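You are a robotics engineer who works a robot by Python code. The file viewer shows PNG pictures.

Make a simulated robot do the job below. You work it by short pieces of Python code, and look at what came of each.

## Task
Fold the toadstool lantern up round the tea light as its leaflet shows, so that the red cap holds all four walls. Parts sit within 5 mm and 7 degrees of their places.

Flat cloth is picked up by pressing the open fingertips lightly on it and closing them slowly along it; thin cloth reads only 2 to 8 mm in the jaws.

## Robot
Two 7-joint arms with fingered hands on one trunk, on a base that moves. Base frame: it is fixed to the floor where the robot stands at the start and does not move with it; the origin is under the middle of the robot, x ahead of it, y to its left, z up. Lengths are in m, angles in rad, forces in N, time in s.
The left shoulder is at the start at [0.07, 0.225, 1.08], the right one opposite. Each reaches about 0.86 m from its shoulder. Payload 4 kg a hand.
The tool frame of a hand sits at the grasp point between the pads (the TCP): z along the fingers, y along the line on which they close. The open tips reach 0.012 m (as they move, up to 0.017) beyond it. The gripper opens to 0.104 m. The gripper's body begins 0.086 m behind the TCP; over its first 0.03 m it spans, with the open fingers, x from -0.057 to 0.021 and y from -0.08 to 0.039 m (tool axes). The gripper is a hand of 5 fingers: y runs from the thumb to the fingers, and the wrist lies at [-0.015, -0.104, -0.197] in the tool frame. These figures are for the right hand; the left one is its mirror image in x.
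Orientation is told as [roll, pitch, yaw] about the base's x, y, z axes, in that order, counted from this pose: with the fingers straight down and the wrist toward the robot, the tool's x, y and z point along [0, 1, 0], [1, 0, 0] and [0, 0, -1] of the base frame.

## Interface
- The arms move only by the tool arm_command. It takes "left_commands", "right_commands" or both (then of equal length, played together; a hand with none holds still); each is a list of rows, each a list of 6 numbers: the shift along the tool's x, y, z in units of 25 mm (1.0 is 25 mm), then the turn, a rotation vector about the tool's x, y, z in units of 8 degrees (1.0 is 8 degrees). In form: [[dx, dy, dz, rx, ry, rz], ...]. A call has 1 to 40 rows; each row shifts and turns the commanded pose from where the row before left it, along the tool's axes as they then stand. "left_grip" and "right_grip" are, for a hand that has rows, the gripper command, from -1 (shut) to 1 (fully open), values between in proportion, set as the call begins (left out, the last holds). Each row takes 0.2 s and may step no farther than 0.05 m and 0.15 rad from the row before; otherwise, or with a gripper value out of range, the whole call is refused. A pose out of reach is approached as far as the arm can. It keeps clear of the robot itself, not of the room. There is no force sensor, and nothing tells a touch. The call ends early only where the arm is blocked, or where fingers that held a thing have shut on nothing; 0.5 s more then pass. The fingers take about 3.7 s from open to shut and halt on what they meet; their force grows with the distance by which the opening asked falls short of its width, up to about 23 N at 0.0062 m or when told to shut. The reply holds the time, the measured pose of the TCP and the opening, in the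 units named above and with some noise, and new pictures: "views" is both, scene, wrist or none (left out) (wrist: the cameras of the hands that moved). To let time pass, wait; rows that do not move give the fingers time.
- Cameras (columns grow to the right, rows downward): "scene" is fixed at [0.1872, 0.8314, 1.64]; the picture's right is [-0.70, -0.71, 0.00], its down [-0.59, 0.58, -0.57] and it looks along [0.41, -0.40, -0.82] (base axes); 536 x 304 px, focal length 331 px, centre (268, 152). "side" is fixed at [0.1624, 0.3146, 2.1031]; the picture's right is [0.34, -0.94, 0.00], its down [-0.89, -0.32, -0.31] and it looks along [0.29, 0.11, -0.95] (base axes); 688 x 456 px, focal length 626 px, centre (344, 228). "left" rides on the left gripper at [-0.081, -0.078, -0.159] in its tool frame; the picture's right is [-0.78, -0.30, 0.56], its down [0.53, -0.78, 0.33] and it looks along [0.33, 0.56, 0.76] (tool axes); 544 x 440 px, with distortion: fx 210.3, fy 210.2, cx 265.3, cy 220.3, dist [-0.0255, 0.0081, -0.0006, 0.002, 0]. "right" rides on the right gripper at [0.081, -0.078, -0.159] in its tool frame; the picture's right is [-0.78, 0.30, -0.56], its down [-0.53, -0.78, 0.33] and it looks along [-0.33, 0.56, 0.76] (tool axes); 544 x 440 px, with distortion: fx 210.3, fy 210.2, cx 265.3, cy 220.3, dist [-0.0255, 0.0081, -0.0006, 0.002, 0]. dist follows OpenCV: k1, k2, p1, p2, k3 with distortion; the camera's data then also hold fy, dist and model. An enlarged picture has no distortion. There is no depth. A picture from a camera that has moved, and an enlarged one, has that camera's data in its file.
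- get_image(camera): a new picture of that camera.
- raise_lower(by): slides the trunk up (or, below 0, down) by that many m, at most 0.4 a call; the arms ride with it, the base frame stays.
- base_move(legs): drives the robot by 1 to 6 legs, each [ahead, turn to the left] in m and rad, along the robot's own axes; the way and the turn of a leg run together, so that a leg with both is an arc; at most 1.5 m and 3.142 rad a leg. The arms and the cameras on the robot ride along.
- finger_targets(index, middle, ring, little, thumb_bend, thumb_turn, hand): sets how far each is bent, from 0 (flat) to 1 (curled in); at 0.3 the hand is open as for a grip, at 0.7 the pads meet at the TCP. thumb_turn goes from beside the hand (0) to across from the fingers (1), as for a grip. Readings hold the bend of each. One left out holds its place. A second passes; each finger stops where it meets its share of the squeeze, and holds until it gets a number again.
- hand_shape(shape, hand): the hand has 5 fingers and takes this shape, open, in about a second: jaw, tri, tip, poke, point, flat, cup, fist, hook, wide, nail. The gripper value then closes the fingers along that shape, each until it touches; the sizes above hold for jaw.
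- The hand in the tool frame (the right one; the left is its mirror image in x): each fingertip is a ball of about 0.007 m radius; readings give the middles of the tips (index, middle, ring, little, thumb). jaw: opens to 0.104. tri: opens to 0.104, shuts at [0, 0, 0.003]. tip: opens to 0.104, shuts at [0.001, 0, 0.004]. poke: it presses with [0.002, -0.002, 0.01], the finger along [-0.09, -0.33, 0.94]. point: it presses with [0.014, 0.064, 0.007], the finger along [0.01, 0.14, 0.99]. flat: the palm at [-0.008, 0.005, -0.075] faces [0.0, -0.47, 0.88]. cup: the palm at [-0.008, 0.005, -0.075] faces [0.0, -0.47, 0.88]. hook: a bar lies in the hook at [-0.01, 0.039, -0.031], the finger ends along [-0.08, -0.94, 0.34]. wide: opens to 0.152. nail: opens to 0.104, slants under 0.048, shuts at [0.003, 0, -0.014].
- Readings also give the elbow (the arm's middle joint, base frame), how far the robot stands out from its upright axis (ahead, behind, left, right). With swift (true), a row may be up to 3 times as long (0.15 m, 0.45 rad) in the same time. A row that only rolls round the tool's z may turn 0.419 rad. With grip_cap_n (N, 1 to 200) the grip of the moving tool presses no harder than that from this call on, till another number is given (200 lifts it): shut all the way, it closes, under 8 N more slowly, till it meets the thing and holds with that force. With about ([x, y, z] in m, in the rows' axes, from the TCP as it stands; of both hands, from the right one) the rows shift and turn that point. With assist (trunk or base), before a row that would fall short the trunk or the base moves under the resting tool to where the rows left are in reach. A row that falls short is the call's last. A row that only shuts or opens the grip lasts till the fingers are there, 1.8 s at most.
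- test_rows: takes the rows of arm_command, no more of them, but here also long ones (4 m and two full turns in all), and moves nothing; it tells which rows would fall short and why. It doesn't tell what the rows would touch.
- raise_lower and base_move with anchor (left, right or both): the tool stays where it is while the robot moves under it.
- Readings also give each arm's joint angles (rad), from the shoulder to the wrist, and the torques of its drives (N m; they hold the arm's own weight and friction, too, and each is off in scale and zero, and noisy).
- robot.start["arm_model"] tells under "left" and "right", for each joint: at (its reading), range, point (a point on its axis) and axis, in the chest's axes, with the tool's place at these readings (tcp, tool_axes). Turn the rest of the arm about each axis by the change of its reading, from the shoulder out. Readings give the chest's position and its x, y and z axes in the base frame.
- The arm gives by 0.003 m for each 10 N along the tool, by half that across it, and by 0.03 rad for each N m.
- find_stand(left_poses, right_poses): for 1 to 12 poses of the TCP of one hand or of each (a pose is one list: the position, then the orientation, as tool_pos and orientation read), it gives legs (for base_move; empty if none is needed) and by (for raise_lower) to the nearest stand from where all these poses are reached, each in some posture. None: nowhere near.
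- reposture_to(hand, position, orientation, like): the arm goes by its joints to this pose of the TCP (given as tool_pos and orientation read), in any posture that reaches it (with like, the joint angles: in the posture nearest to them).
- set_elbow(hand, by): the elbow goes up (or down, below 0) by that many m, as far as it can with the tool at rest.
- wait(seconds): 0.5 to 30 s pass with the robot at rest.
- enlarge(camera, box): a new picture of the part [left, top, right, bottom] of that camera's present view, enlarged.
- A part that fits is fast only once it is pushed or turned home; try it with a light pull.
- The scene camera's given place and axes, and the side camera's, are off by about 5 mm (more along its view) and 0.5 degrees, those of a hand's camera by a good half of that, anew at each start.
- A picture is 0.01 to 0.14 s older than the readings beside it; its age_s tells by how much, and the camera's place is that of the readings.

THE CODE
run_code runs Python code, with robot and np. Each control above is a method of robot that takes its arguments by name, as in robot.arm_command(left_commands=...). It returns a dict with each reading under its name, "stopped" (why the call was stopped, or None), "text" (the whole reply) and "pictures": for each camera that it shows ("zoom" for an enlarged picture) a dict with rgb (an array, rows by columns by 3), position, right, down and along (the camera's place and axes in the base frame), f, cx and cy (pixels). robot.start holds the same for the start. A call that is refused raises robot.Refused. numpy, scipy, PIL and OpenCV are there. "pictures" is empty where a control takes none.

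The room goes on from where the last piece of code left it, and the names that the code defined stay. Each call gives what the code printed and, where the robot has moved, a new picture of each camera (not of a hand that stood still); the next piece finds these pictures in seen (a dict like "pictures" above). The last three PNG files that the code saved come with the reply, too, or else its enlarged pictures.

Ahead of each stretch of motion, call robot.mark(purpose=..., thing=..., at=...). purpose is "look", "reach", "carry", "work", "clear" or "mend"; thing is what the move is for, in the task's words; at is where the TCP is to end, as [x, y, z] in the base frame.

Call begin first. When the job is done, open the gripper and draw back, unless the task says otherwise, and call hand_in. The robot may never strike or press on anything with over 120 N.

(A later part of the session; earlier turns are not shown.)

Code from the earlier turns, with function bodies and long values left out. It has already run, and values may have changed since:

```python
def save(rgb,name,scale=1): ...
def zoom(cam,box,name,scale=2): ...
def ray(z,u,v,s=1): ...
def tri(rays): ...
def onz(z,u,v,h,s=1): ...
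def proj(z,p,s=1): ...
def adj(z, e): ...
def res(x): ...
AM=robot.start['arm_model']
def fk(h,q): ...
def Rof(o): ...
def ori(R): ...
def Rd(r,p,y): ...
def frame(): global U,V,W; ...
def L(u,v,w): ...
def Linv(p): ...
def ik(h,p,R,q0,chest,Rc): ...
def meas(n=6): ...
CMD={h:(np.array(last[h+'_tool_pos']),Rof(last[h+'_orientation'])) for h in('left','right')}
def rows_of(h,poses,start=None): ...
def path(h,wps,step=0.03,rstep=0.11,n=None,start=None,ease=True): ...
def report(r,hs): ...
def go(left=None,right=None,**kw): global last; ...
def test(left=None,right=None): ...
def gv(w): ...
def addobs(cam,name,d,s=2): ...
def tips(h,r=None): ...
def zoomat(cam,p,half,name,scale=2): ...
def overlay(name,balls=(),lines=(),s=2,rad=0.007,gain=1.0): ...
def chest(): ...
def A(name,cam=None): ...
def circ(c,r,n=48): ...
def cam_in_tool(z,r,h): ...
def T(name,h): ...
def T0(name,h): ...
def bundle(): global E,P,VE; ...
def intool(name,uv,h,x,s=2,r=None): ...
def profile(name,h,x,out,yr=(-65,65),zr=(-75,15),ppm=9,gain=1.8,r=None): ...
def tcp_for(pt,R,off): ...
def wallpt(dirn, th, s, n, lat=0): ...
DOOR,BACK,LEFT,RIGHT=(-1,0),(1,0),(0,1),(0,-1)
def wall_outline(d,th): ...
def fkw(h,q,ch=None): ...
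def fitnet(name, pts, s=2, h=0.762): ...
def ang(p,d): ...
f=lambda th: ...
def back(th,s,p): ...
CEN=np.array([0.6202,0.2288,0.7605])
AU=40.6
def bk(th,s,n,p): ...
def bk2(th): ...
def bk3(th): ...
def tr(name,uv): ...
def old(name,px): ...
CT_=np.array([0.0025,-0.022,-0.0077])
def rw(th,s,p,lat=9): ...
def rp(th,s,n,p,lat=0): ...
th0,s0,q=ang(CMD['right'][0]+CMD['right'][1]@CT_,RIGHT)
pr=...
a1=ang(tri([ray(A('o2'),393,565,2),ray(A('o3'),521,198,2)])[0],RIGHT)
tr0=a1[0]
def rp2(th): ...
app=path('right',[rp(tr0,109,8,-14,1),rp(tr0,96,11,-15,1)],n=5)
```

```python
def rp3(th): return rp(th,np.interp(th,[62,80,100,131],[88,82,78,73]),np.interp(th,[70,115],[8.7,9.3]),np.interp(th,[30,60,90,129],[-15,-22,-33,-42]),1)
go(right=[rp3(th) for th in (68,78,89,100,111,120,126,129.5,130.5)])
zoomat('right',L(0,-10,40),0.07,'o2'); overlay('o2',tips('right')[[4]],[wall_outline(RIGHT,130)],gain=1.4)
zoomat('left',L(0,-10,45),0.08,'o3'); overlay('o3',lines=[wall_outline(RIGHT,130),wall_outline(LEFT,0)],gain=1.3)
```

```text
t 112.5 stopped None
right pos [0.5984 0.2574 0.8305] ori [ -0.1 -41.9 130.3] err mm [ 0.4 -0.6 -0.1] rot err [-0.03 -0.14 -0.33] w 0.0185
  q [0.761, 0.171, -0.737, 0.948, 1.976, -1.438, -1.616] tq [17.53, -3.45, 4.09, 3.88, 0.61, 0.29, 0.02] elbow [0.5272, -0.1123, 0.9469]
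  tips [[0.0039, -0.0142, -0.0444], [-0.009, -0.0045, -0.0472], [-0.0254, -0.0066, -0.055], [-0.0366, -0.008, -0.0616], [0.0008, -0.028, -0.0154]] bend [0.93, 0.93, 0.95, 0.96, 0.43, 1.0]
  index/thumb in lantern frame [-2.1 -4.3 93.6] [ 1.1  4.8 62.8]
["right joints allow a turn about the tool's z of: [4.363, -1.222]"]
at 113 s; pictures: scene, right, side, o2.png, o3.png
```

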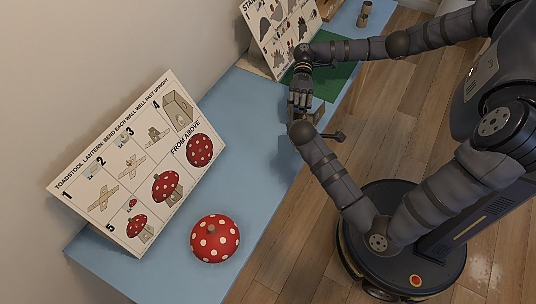

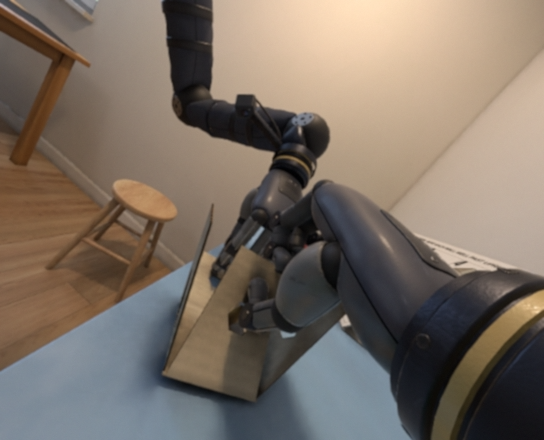

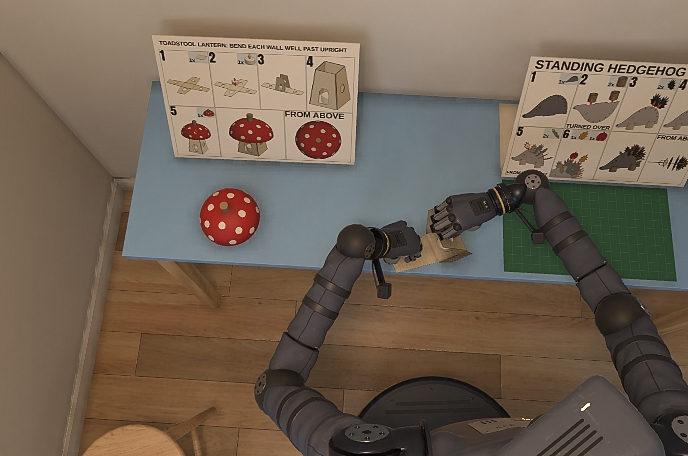

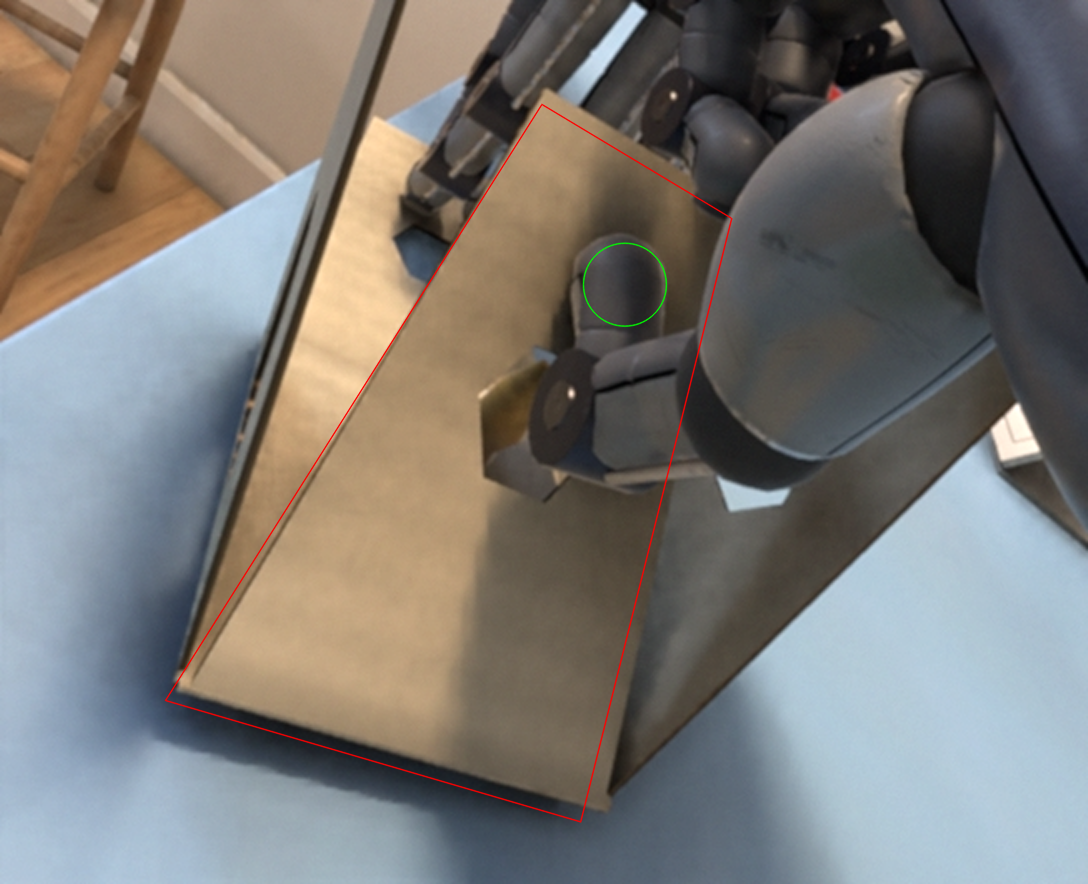

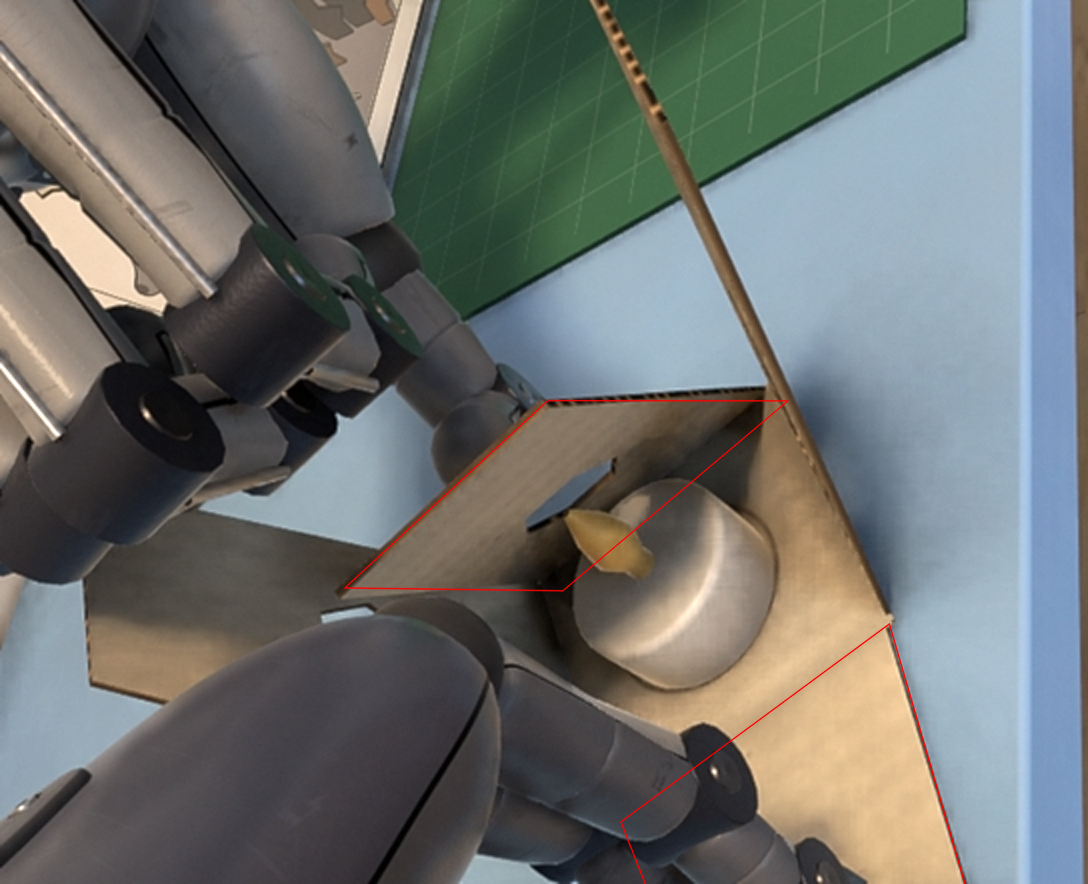

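```python
last=robot.wait(seconds=4)
def rp4(th): return rp(th,np.interp(th,[66,75,131],[84,80.5,73]),np.interp(th,[70,115],[8.7,9.3]),np.interp(th,[66,129],[-30,-42]),1)
robot.mark(purpose="clear",thing="right wall of the lantern",at=list(map(float,rp4(66)[0])))
go(right=[rp4(th) for th in (126,118,109,100,92,86,81,77,73,69,65)])
zoomat('right',L(0,-20,45),0.075,'o2'); overlay('o2',tips('right')[[4]],[wall_outline(RIGHT,75),wall_outline(DOOR,74)],gain=1.4)
zoomat('left',L(0,-20,50),0.09,'o3'); overlay('o3',lines=[wall_outline(RIGHT,75),wall_outline(LEFT,0),wall_outline(DOOR,74),wall_outline(BACK,75)],gain=1.3)
zoomat('side',L(0,0,30),0.08,'s1'); overlay('s1',lines=[wall_outline(LEFT,0),wall_outline(RIGHT,75),wall_outline(DOOR,74),wall_outline(BACK,75)])
```

```text
t 119.6 stopped None
right pos [0.6519 0.1946 0.8343] ori [  0.  -30.2 130.6] err mm [ 0.  -0.5 -0.6] rot err [ 0.15  0.13 -0.02] w 0.0185
  q [0.85, 0.307, -0.785, 0.986, 1.911, -1.499, -1.562] tq [18.38, -1.8, 5.25, 3.44, 0.58, 0.32, 0.04] elbow [0.5567, -0.147, 0.9715]
  tips [[0.0039, -0.0142, -0.0444], [-0.009, -0.0045, -0.0472], [-0.0254, -0.0066, -0.055], [-0.0366, -0.008, -0.0616], [0.0008, -0.028, -0.0154]] bend [0.93, 0.93, 0.95, 0.96, 0.43, 1.0]
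  index/thumb in lantern frame [ -2.1 -81.2 105. ] [  1.  -78.5  73. ]
["right joints allow a turn about the tool's z of: [4.189, -1.396]"]
at 120 s; pictures: scene, right, side, o2.png, o3.png, s1.png
```

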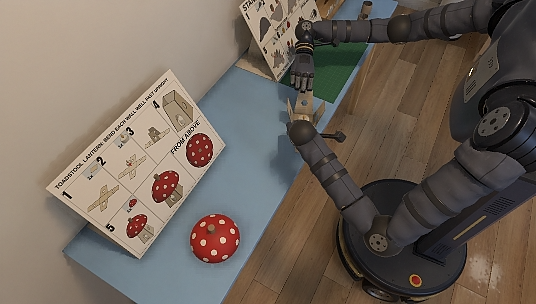

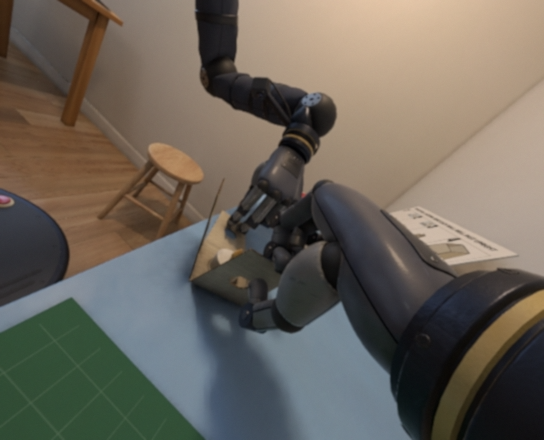

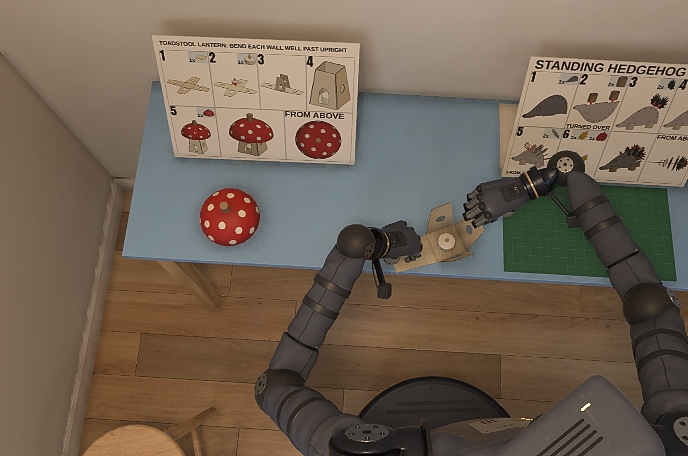

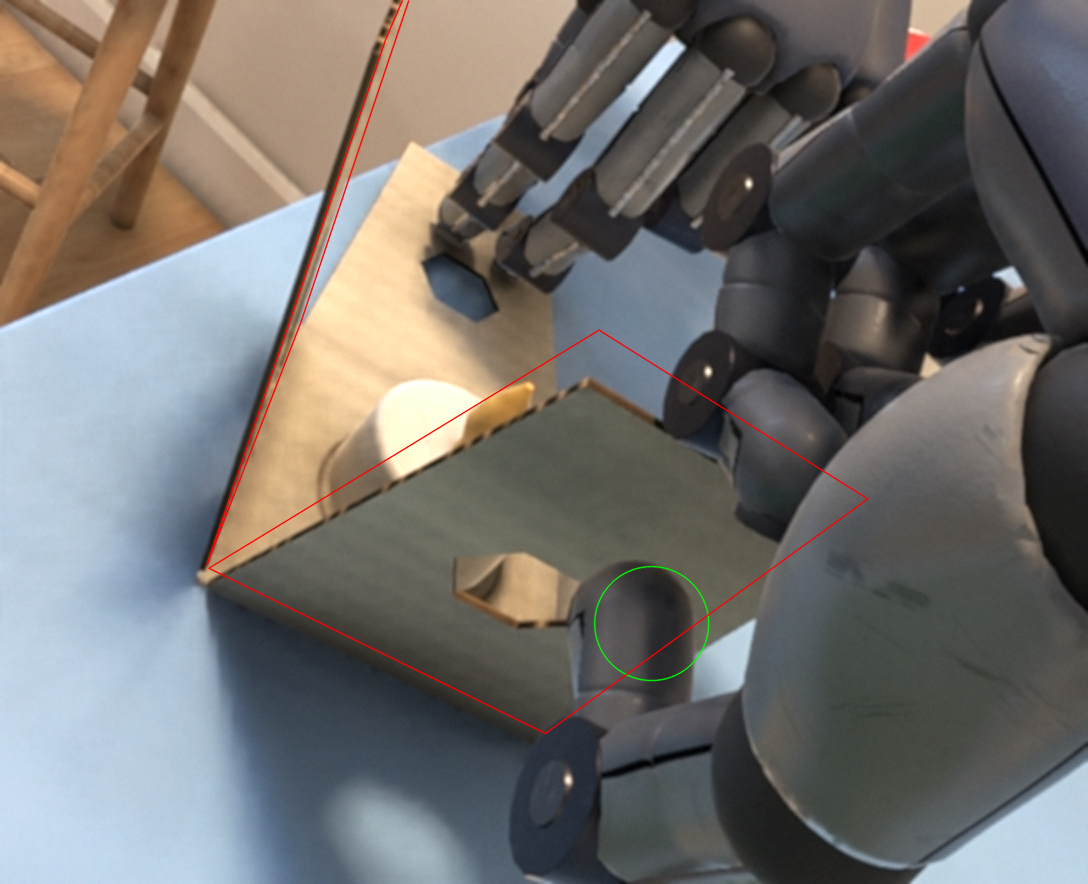

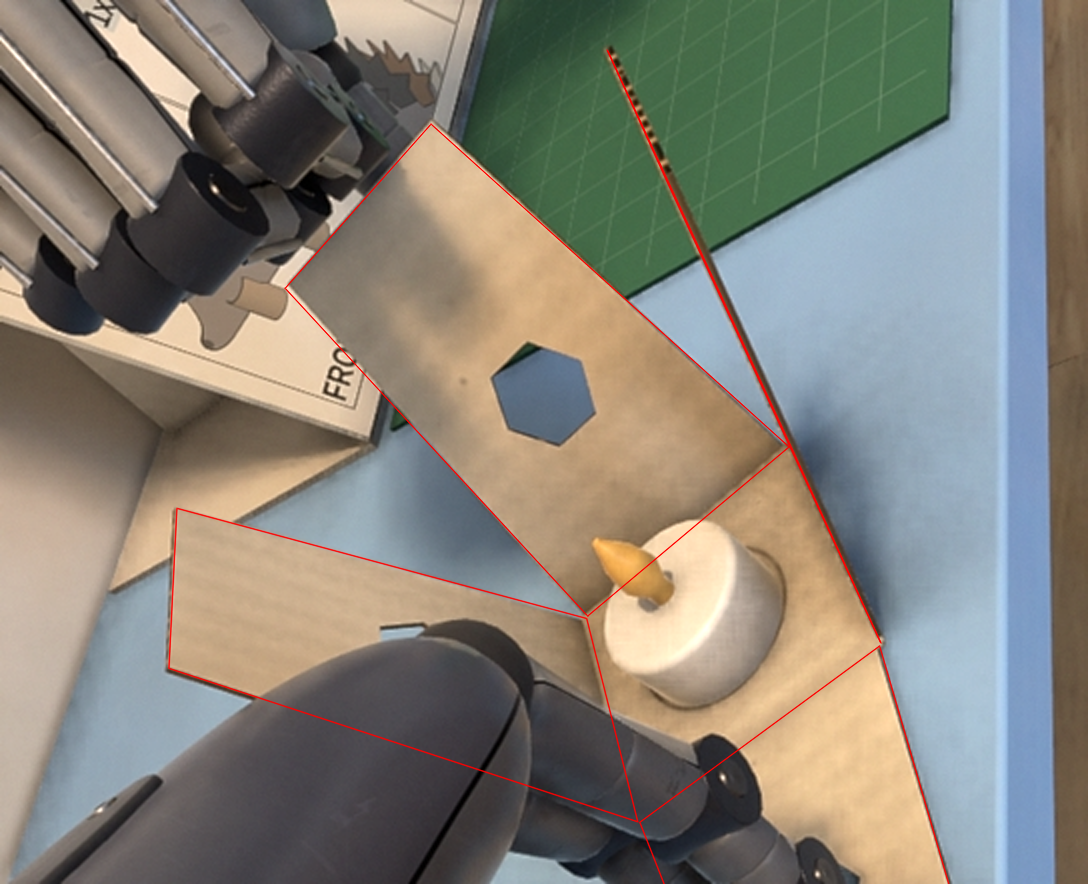

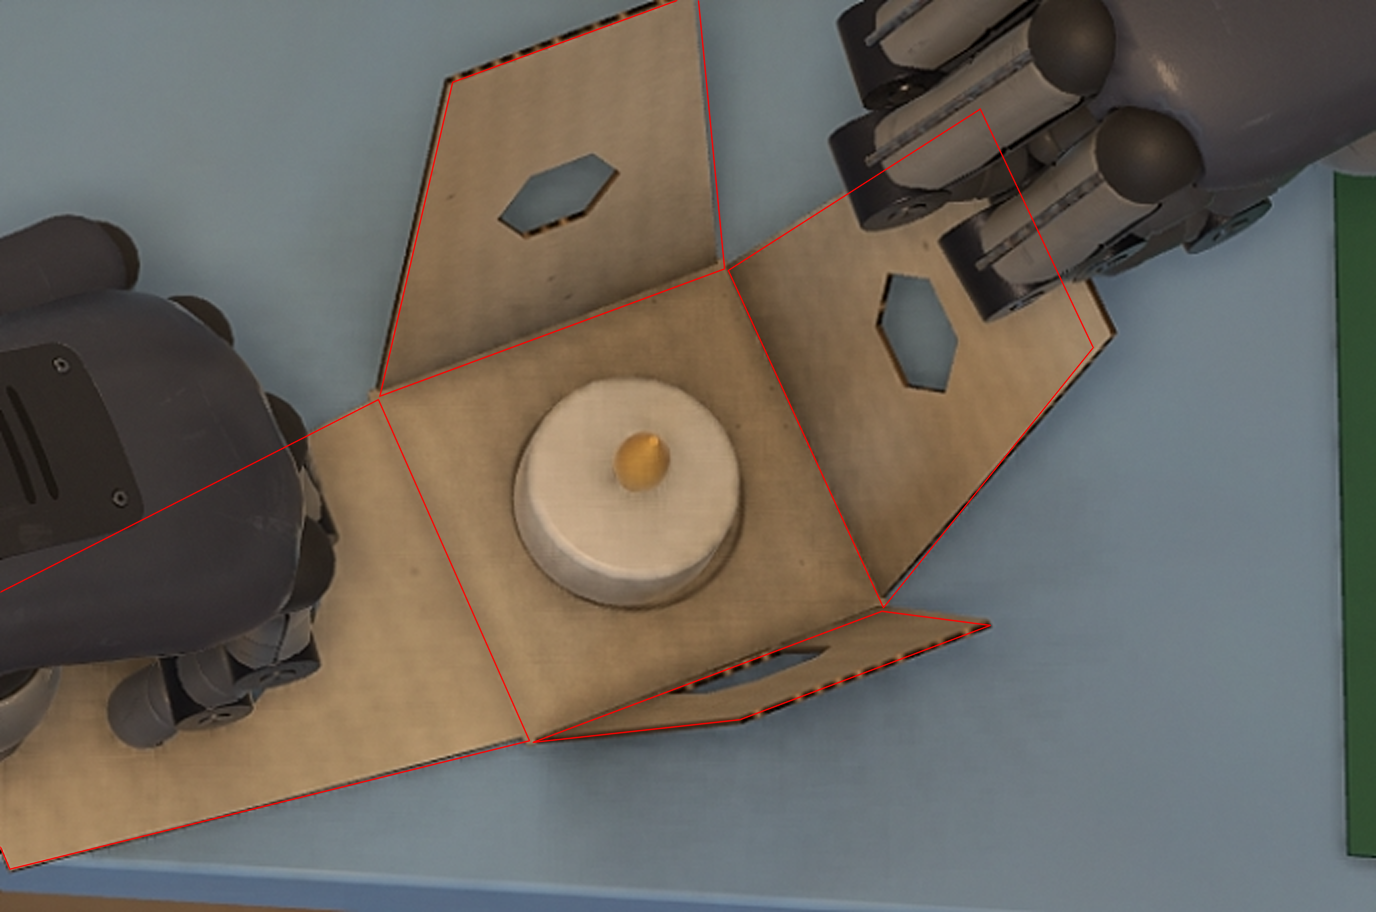

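```python
import inspect
zoomat('side',L(0,20,40),0.17,'s1'); zoomat('scene',L(0,20,40),0.15,'c1')
z=robot.get_image(camera='side')['pictures']['side']; save(z['rgb'],'sfull.png',2)
```

```text
at 120 s; pictures: s1.png, c1.png, sfull.png
```

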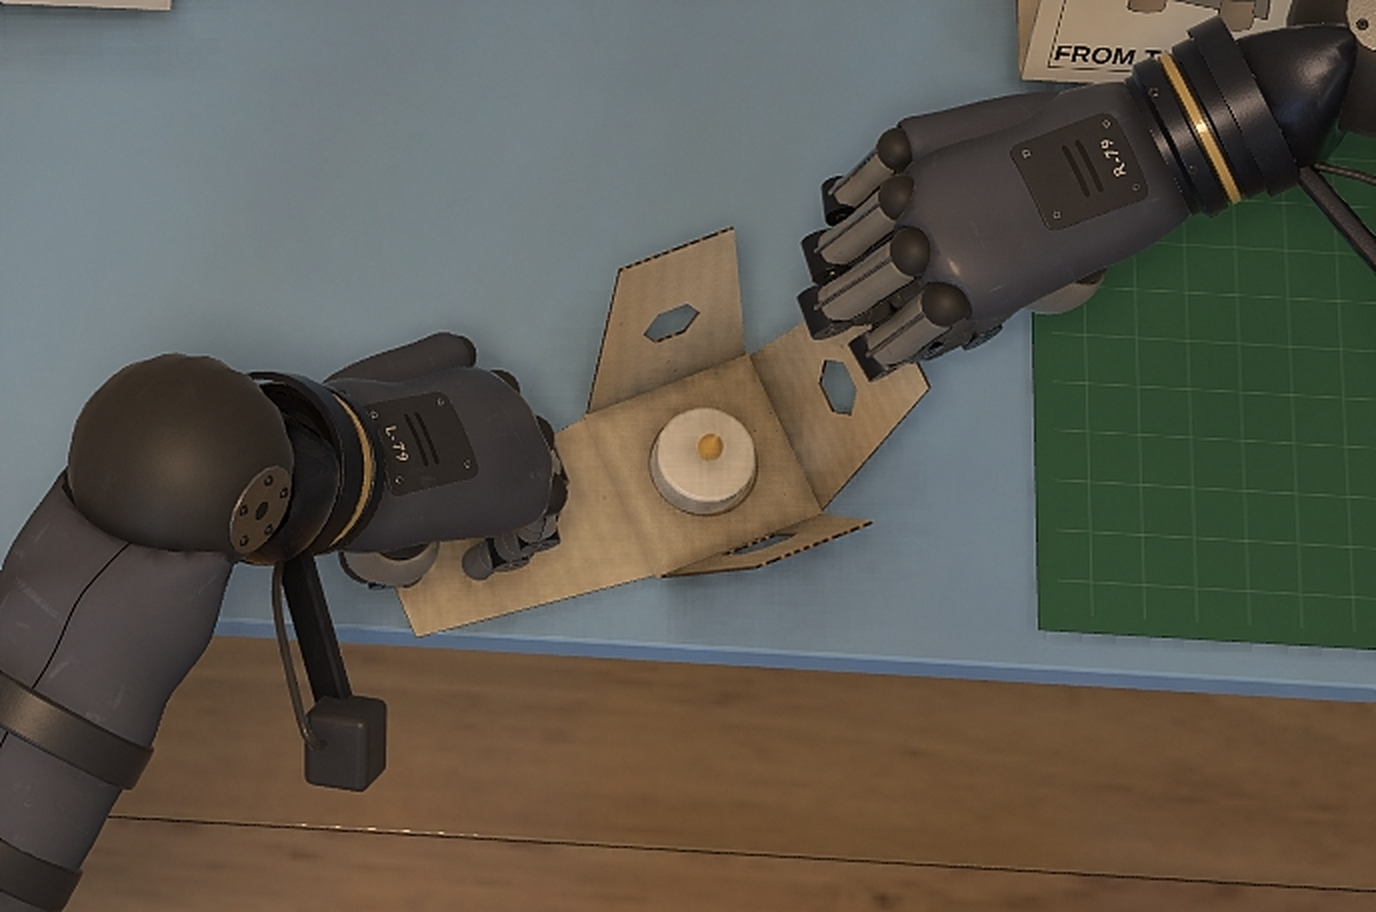

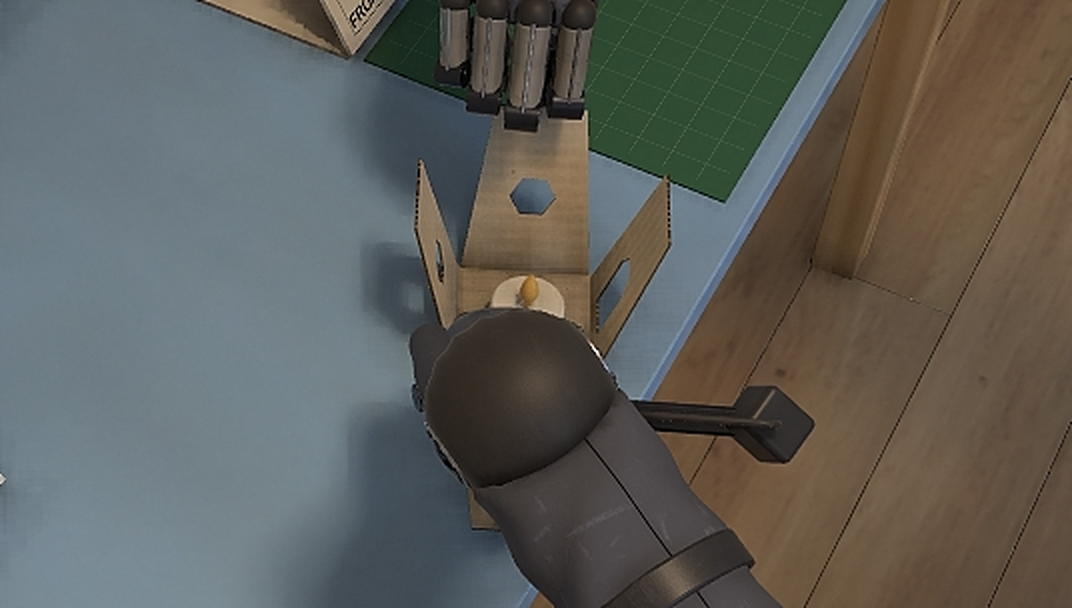

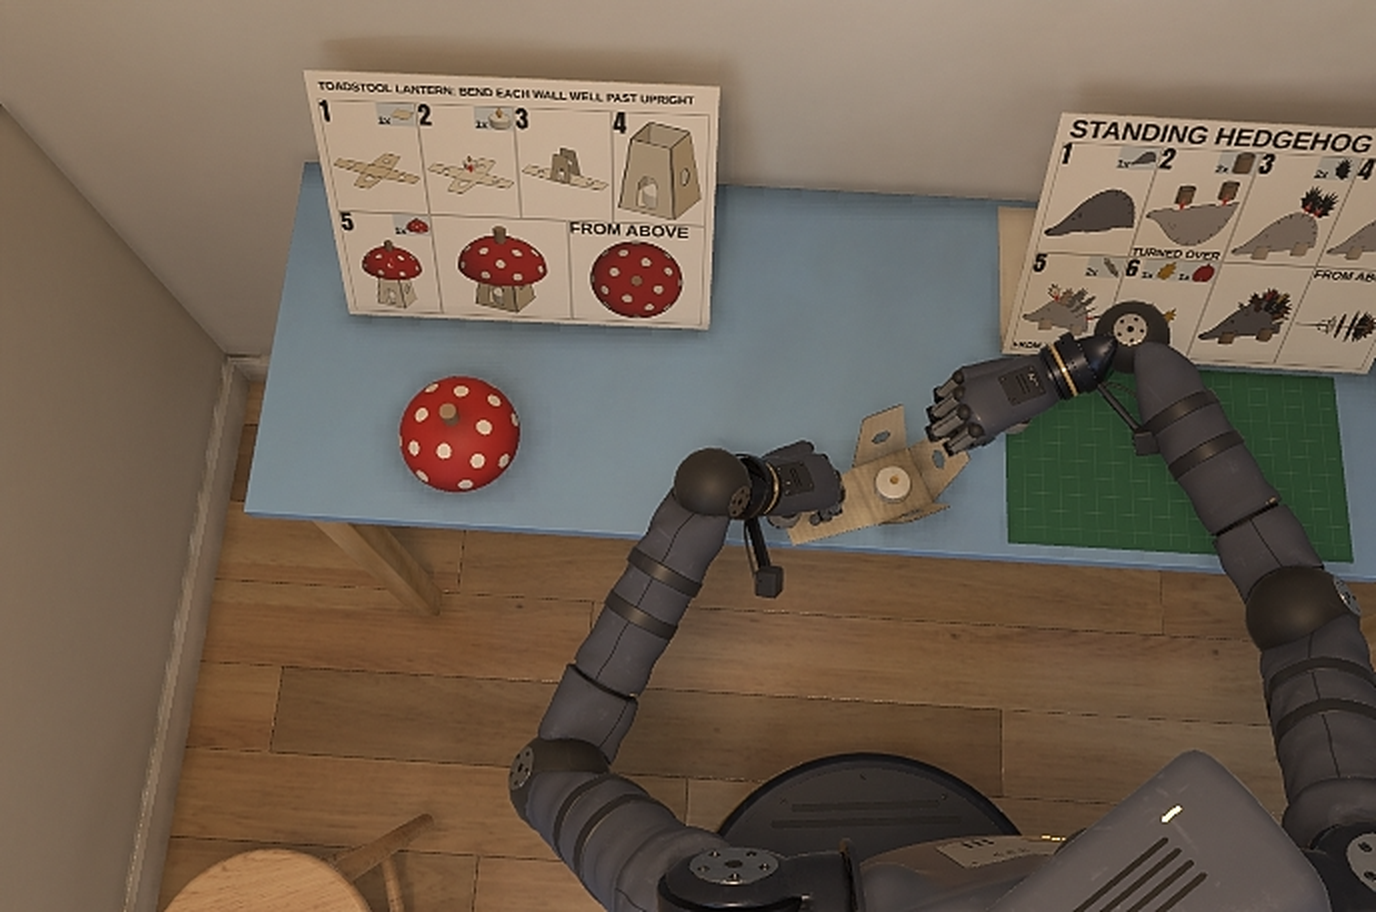

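```python
lines=[wall_outline(DOOR,74),wall_outline(BACK,75),wall_outline(RIGHT,73),wall_outline(LEFT,0)]
zoomat('side',L(0,25,30),0.10,'s1'); zoomat('scene',L(0,0,50),0.08,'c1')
overlay('s1',lines=lines,gain=1.3); overlay('c1',lines=lines,gain=1.3)
zoomat('left',L(-10,0,45),0.09,'l1'); overlay('l1',lines=lines,gain=1.3)
print(AU,CEN,Linv(np.array([0.491,0.410,0.7605])),Linv(np.array([0.613,-0.002,0.7605])))
print(AM['right']['range'],AM['left']['range'])
AUd=40.6
for pt in (-12,-18,-25):
    p=wallpt(DOOR,76,88,0,5); R=Rd(0,pt,AUd)
    print(Linv(p),ik('right',p,R,np.array(last['right_joint angles']),*chest()))
```

```text
40.6 [0.6202 0.2288 0.7605] [ 19.8224 221.66     0.    ] [-155.6654 -170.5542    0.    ]
[[-1.15192, 2.96706], [-0.40143, 2.56563], [-2.56563, 2.56563], [0.03491, 2.51327], [-2.86234, 2.86234], [-2.00713, 2.00713], [-3.00197, 3.00197]] [[-1.15192, 2.96706], [-0.40143, 2.56563], [-2.56563, 2.56563], [0.03491, 2.51327], [-2.86234, 2.86234], [-2.00713, 2.00713], [-3.00197, 3.00197]]
[-55.7891  -5.      86.136 ] (array([ 0.0259, -0.1361, -0.4693,  2.1357, -0.1793, -1.3633,  0.045 ]), np.float64(9.230720139768267e-05), array([ 0.2969, -0.0975,  0.8469]))
[-55.7891  -5.      86.136 ] (array([-0.1523, -0.346 , -0.3418,  2.1622, -0.2074, -1.1528, -0.2418]), np.float64(9.868336860839892e-05), array([ 0.2228, -0.0572,  0.8646]))
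[-55.7891  -5.      86.136 ] (array([-0.2639, -0.4014, -0.2978,  2.1748, -0.1264, -0.9487, -0.3848]), np.float64(0.00010874015212748173), array([ 0.1871, -0.0538,  0.876 ]))
at 120 s; pictures: s1.png, c1.png, l1.png
```

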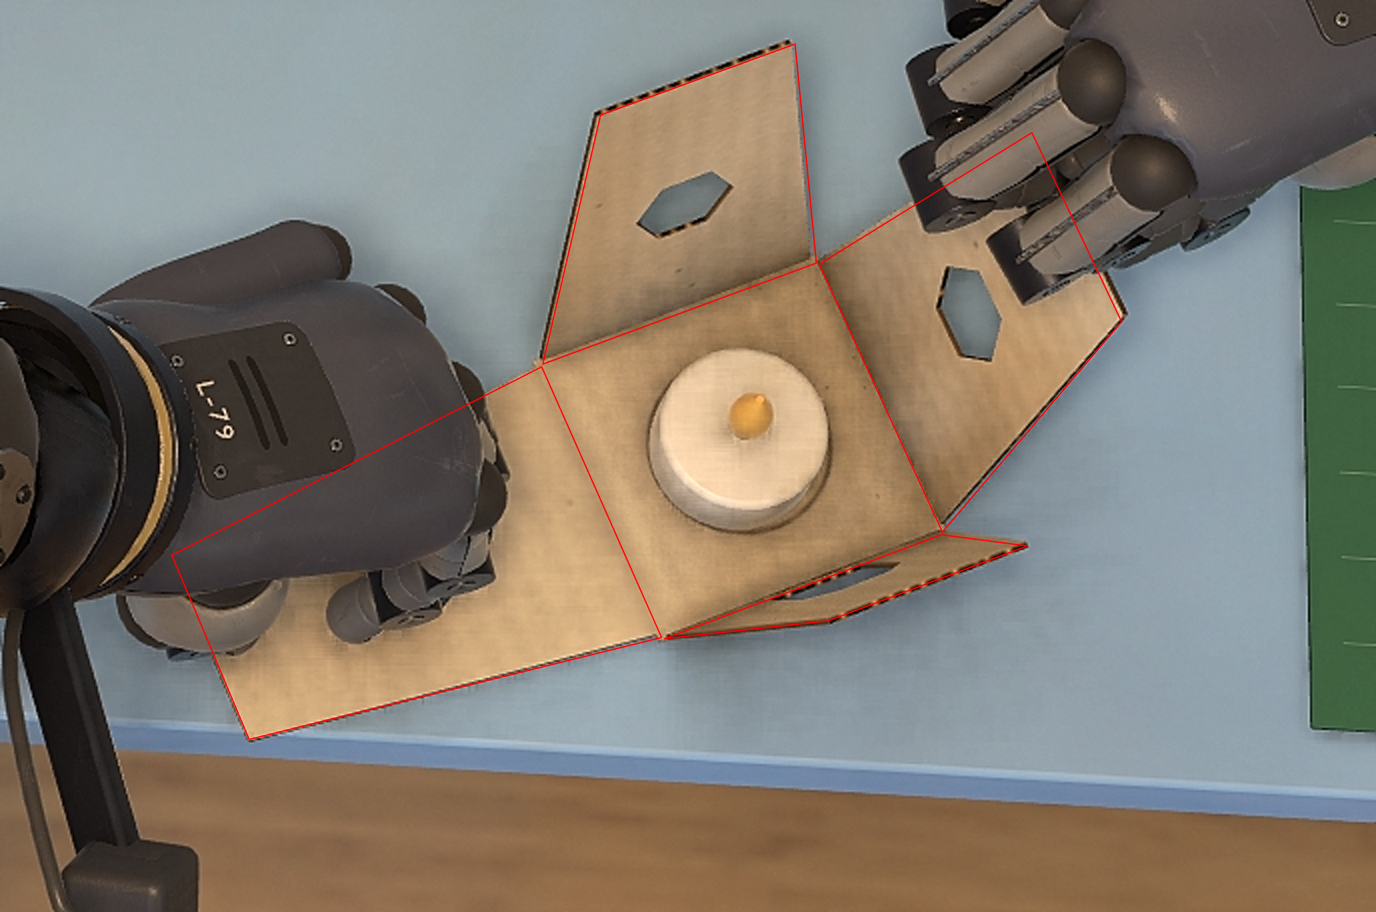

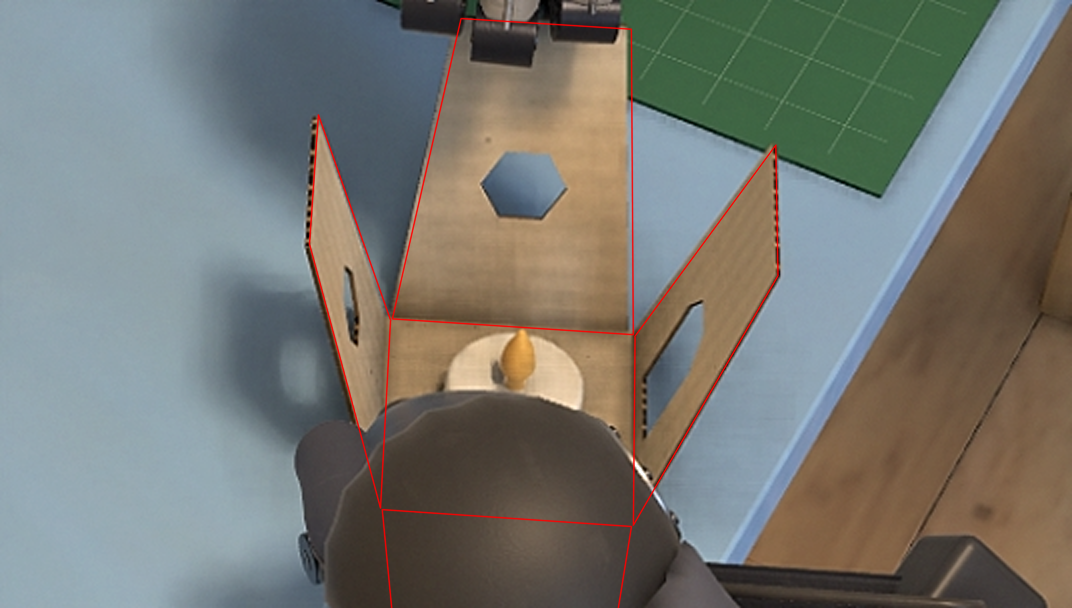

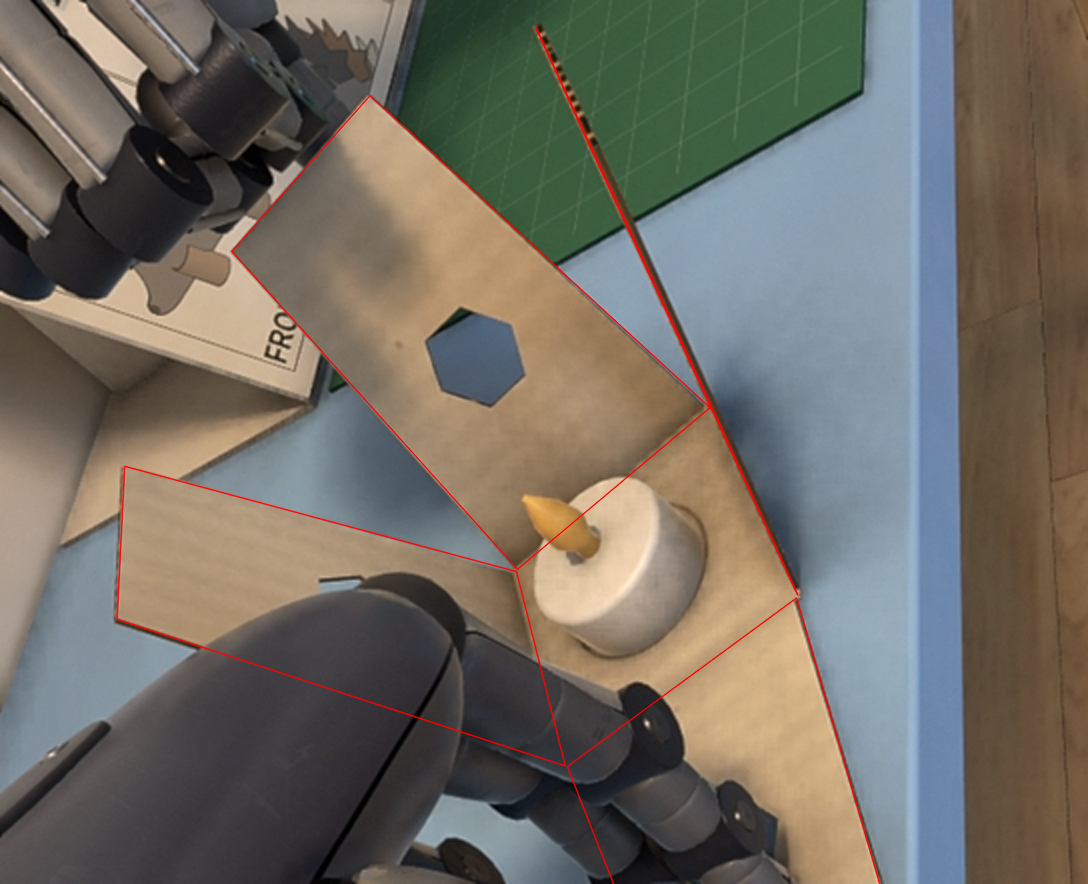

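```python
p0,R0=CMD['right']; print(Linv(p0))
up=(L(-3,-58,125),Rd(0,-27,122))
RD=Rd(0,-17,40.6)
TRI=[0,0,0.004]
def dp(th,s,lat=5): return tcp_for(wallpt(DOOR,th,s,0,lat),RD,TRI)
pa=path('right',[(L(0,-55,95),R0),up])
pb=path('right',[(L(-45,-30,135),Rd(0,-20,70)),dp(74,118),dp(74,84)],start=up)
test(right=pa+pb)
for p,R in pa+pb: print(Linv(p).round(0),np.degrees(ori(R)).round(0))
```

```text
[  2.1    -46.2361  74.3859]
Traceback (most recent call last):
  File "code72", line 9, in <module>
    test(right=pa+pb)
    ~~~~^^^^^^^^^^^^^
  File "code10", line 43, in test
    t=robot.test_rows(**a); print(n,'rows:',t['text']); return t
Refused: the rows must be a list of 1 to 40 entries
at 120 s; pictures: none, as the robot has not moved
```

```python
print(len(pa),len(pb))
for p,R in pa+pb: print(Linv(p).round(0),np.degrees(ori(R)).round(0))
```

```text
25 17
[  1. -53.  90.] [-0.  0.  0.]
[ -0. -55.  96.] [ 0. -0.  2.]
[ -0. -55.  98.] [ 1. -1.  5.]
[ -1. -56. 101.] [ 2. -1. 10.]
[ -1. -56. 103.] [ 3. -2. 14.]
[ -1. -56. 106.] [ 4. -3. 19.]
[ -1. -57. 109.] [ 5. -4. 24.]
[ -2. -57. 111.] [ 6. -6. 30.]
[ -2. -57. 113.] [ 7. -7. 36.]
[ -2. -57. 115.] [ 7. -9. 42.]
[ -2. -57. 117.] [  8. -10.  48.]
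[ -2. -58. 119.] [  8. -12.  54.]
[ -2. -58. 120.] [  8. -14.  60.]
[ -2. -58. 121.] [  8. -15.  66.]
[ -3. -58. 122.] [  8. -17.  72.]
[ -3. -58. 123.] [  7. -19.  78.]
[ -3. -58. 124.] [  7. -20.  84.]
[ -3. -58. 124.] [  6. -21.  90.]
[ -3. -58. 124.] [  5. -23.  96.]
[ -3. -58. 125.] [  4. -24. 101.]
[ -3. -58. 125.] [  3. -25. 106.]
[ -3. -58. 125.] [  2. -25. 111.]
[ -3. -58. 125.] [  2. -26. 115.]
[ -3. -58. 125.] [  1. -27. 119.]
[ -3. -58. 125.] [  0. -27. 122.]
[ -6. -57. 127.] [  0. -27. 119.]
[ -9. -55. 128.] [  0. -26. 115.]
[-13. -53. 130.] [  1. -26. 110.]
[-17. -51. 132.] [  1. -25. 105.]
[-21. -48. 133.] [  1. -24.  99.]
[-26. -45. 134.] [  1. -23.  93.]
[-31. -41. 135.] [  1. -22.  87.]
[-36. -37. 135.] [  1. -21.  81.]
[-41. -33. 135.] [  0. -21.  74.]
[-47. -29. 135.] [  0. -20.  68.]
[-53. -23. 134.] [  0. -19.  62.]
[-59. -17. 131.] [  0. -19.  56.]
[-64. -12. 127.] [  0. -18.  50.]
[-66.  -8. 123.] [  0. -17.  45.]
[-67.  -6. 118.] [ -0. -17.  41.]
[-63.  -6. 103.] [ -0. -17.  41.]
[-57.  -7.  85.] [ -0. -17.  41.]
at 120 s; pictures: none, as the robot has not moved
```

```python
R0=np.array([[0,1,0],[1,0,0],[0,0,-1.]])
print(np.abs(Rd(0,-30,130.6)-CMD['right'][1]).max(), np.abs(Rd(0,0,-48.8)-CMD['left'][1]).max())
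used=set()
for n_,f_ in list(globals().items()):
    if inspect.isfunction(f_) and f_.__globals__ is globals(): used|={x for x in f_.__code__.co_names if x in globals() and not callable(globals()[x]) and not inspect.ismodule(globals()[x])}
print(sorted(used))
w_up=(L(-3,-58,125),Rd(0,-27,122))
RDW=Rd(0,-17,40.6)
def dpz(th,s,lat=5): return tcp_for(wallpt(DOOR,th,s,0,lat),RDW,[0,0,0.004])
pa=path('right',[(L(0,-55,95),CMD['right'][1]),w_up])
pb=path('right',[(L(-45,-30,135),Rd(0,-20,70)),dpz(74,118),dpz(74,84)],start=w_up)
test(right=pa+pb)
for p_,R_ in pa+pb: print(Linv(p_).round(0),np.degrees(ori(R_)).round(0))
```

```text
0.0 0.0
['AM', 'AU', 'BACK', 'CEN', 'CH', 'CMD', 'CT', 'CT_', 'DOOR', 'E', 'HW', 'INDEX', 'NOTCH_I', 'P', 'R0', 'RD', 'RIGHT', 'Rn', 'Ro', 'THUMB', 'TRI', 'U', 'V', 'VE', 'W', 'WL', 'YR', 'Z', 'cams', 'last', 'names', 'netk', 'obs', 'pn', 'po', 'robot', 'tb', 'tr0']
20 rows: every row is in reach
right fingertips at the last pose, as now bent (base frame): [[0.556, 0.172, 0.885], [0.571, 0.168, 0.89], [0.577, 0.153, 0.896], [0.582, 0.143, 0.903], [0.554, 0.167, 0.852]]
[  0. -54.  93.] [  0. -30. 131.]
[ -2. -57. 113.] [  0. -28. 126.]
[ -3. -58. 125.] [  0. -27. 122.]
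[ -5. -57. 127.] [  0. -27. 119.]
[ -9. -55. 128.] [  0. -26. 115.]
[-12. -54. 130.] [  1. -26. 110.]
[-16. -51. 132.] [  1. -25. 105.]
[-21. -48. 133.] [  1. -24.  99.]
[-26. -45. 134.] [  1. -23.  93.]
[-31. -41. 135.] [  1. -22.  87.]
[-36. -37. 135.] [  1. -21.  81.]
[-41. -33. 135.] [  0. -21.  74.]
[-47. -29. 135.] [  0. -20.  68.]
[-53. -23. 134.] [  0. -19.  62.]
[-60. -16. 131.] [  0. -19.  56.]
[-65. -11. 128.] [  0. -18.  50.]
[-68.  -7. 123.] [  0. -17.  45.]
[-68.  -5. 118.] [ -0. -17.  41.]
[-64.  -5. 103.] [ -0. -17.  41.]
[-59.  -5.  85.] [ -0. -17.  41.]
at 120 s; pictures: scene, side
```

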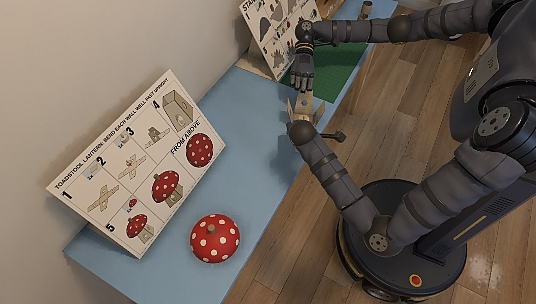

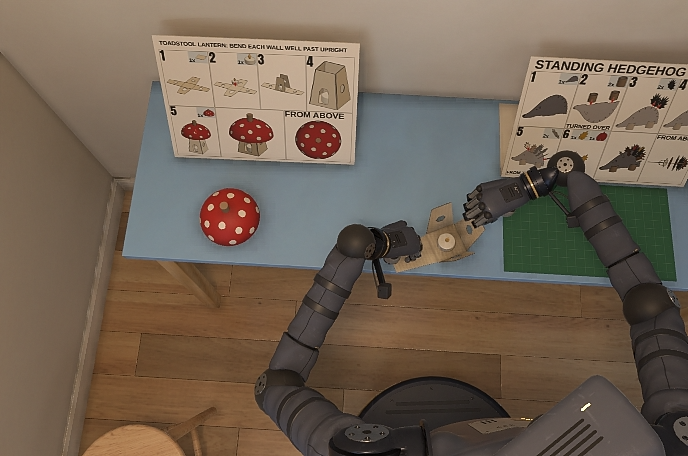

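```python
robot.mark(purpose='reach',thing='door wall of the lantern, to hold the net down',at=[float(x) for x in pb[-1][0]])
go(right=pa)
last=robot.hand_shape(shape='tri',hand='right')
go(right=pb,right_grip=gv(0.018))
lines=[wall_outline(DOOR,74),wall_outline(BACK,75),wall_outline(RIGHT,73),wall_outline(LEFT,0)]
zoomat('left',L(-35,0,70),0.09,'l1'); overlay('l1',balls=tips('right'),lines=lines,gain=1.3)
zoomat('scene',L(-20,0,70),0.10,'c1'); overlay('c1',balls=tips('right'),lines=lines,gain=1.3)
```

```text
t 121.3 stopped None
right pos [0.6574 0.1821 0.8864] ori [  0.1 -27.1 121.8] err mm [ 1.7 -0.7  0.9] rot err [ 0.03  0.14 -0.19] w 0.0185
  q [0.834, 0.449, -0.766, 1.295, 1.885, -1.353, -1.279] tq [18.33, -1.58, 6.77, 3.05, 0.55, 0.48, 0.02] elbow [0.5587, -0.1951, 0.9803]
  tips [[0.0039, -0.0142, -0.0444], [-0.009, -0.0045, -0.0472], [-0.0254, -0.0066, -0.055], [-0.0366, -0.008, -0.0616], [0.0008, -0.028, -0.0154]] bend [0.93, 0.93, 0.95, 0.96, 0.43, 1.0]
  index/thumb in lantern frame [-11.  -91.6 159. ] [ -7.8 -91.1 126.9]
["right joints allow a turn about the tool's z of: [3.84, -1.92]"]
t 126.3 stopped None
right pos [0.5775 0.1865 0.8459] ori [  0.2 -16.9  40.5] err mm [-1.3 -0.2  0.1] rot err [ 0.1   0.22 -0.08] w 0.0167
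  q [0.316, 0.344, -0.883, 2.166, -0.091, -1.321, 0.689] tq [9.65, -2.79, 3.55, 4.46, -0.57, 0.88, 0.01] elbow [0.4312, -0.2053, 0.8765]
  tips [[0.0087, 0.0159, 0.004], [-0.0088, 0.0157, 0.0037], [-0.0249, -0.0067, -0.0566], [-0.0366, -0.008, -0.0616], [0.0003, -0.0168, 0.002]] bend [0.63, 0.63, 0.95, 0.96, 0.65, 1.0]
  index/thumb in lantern frame [-43.6   4.3  86.2] [-75.4  -4.   78.6]
["right joints allow a turn about the tool's z of: [1.047, -4.538]"]
at 126 s; pictures: scene, right, side, l1.png, c1.png
```

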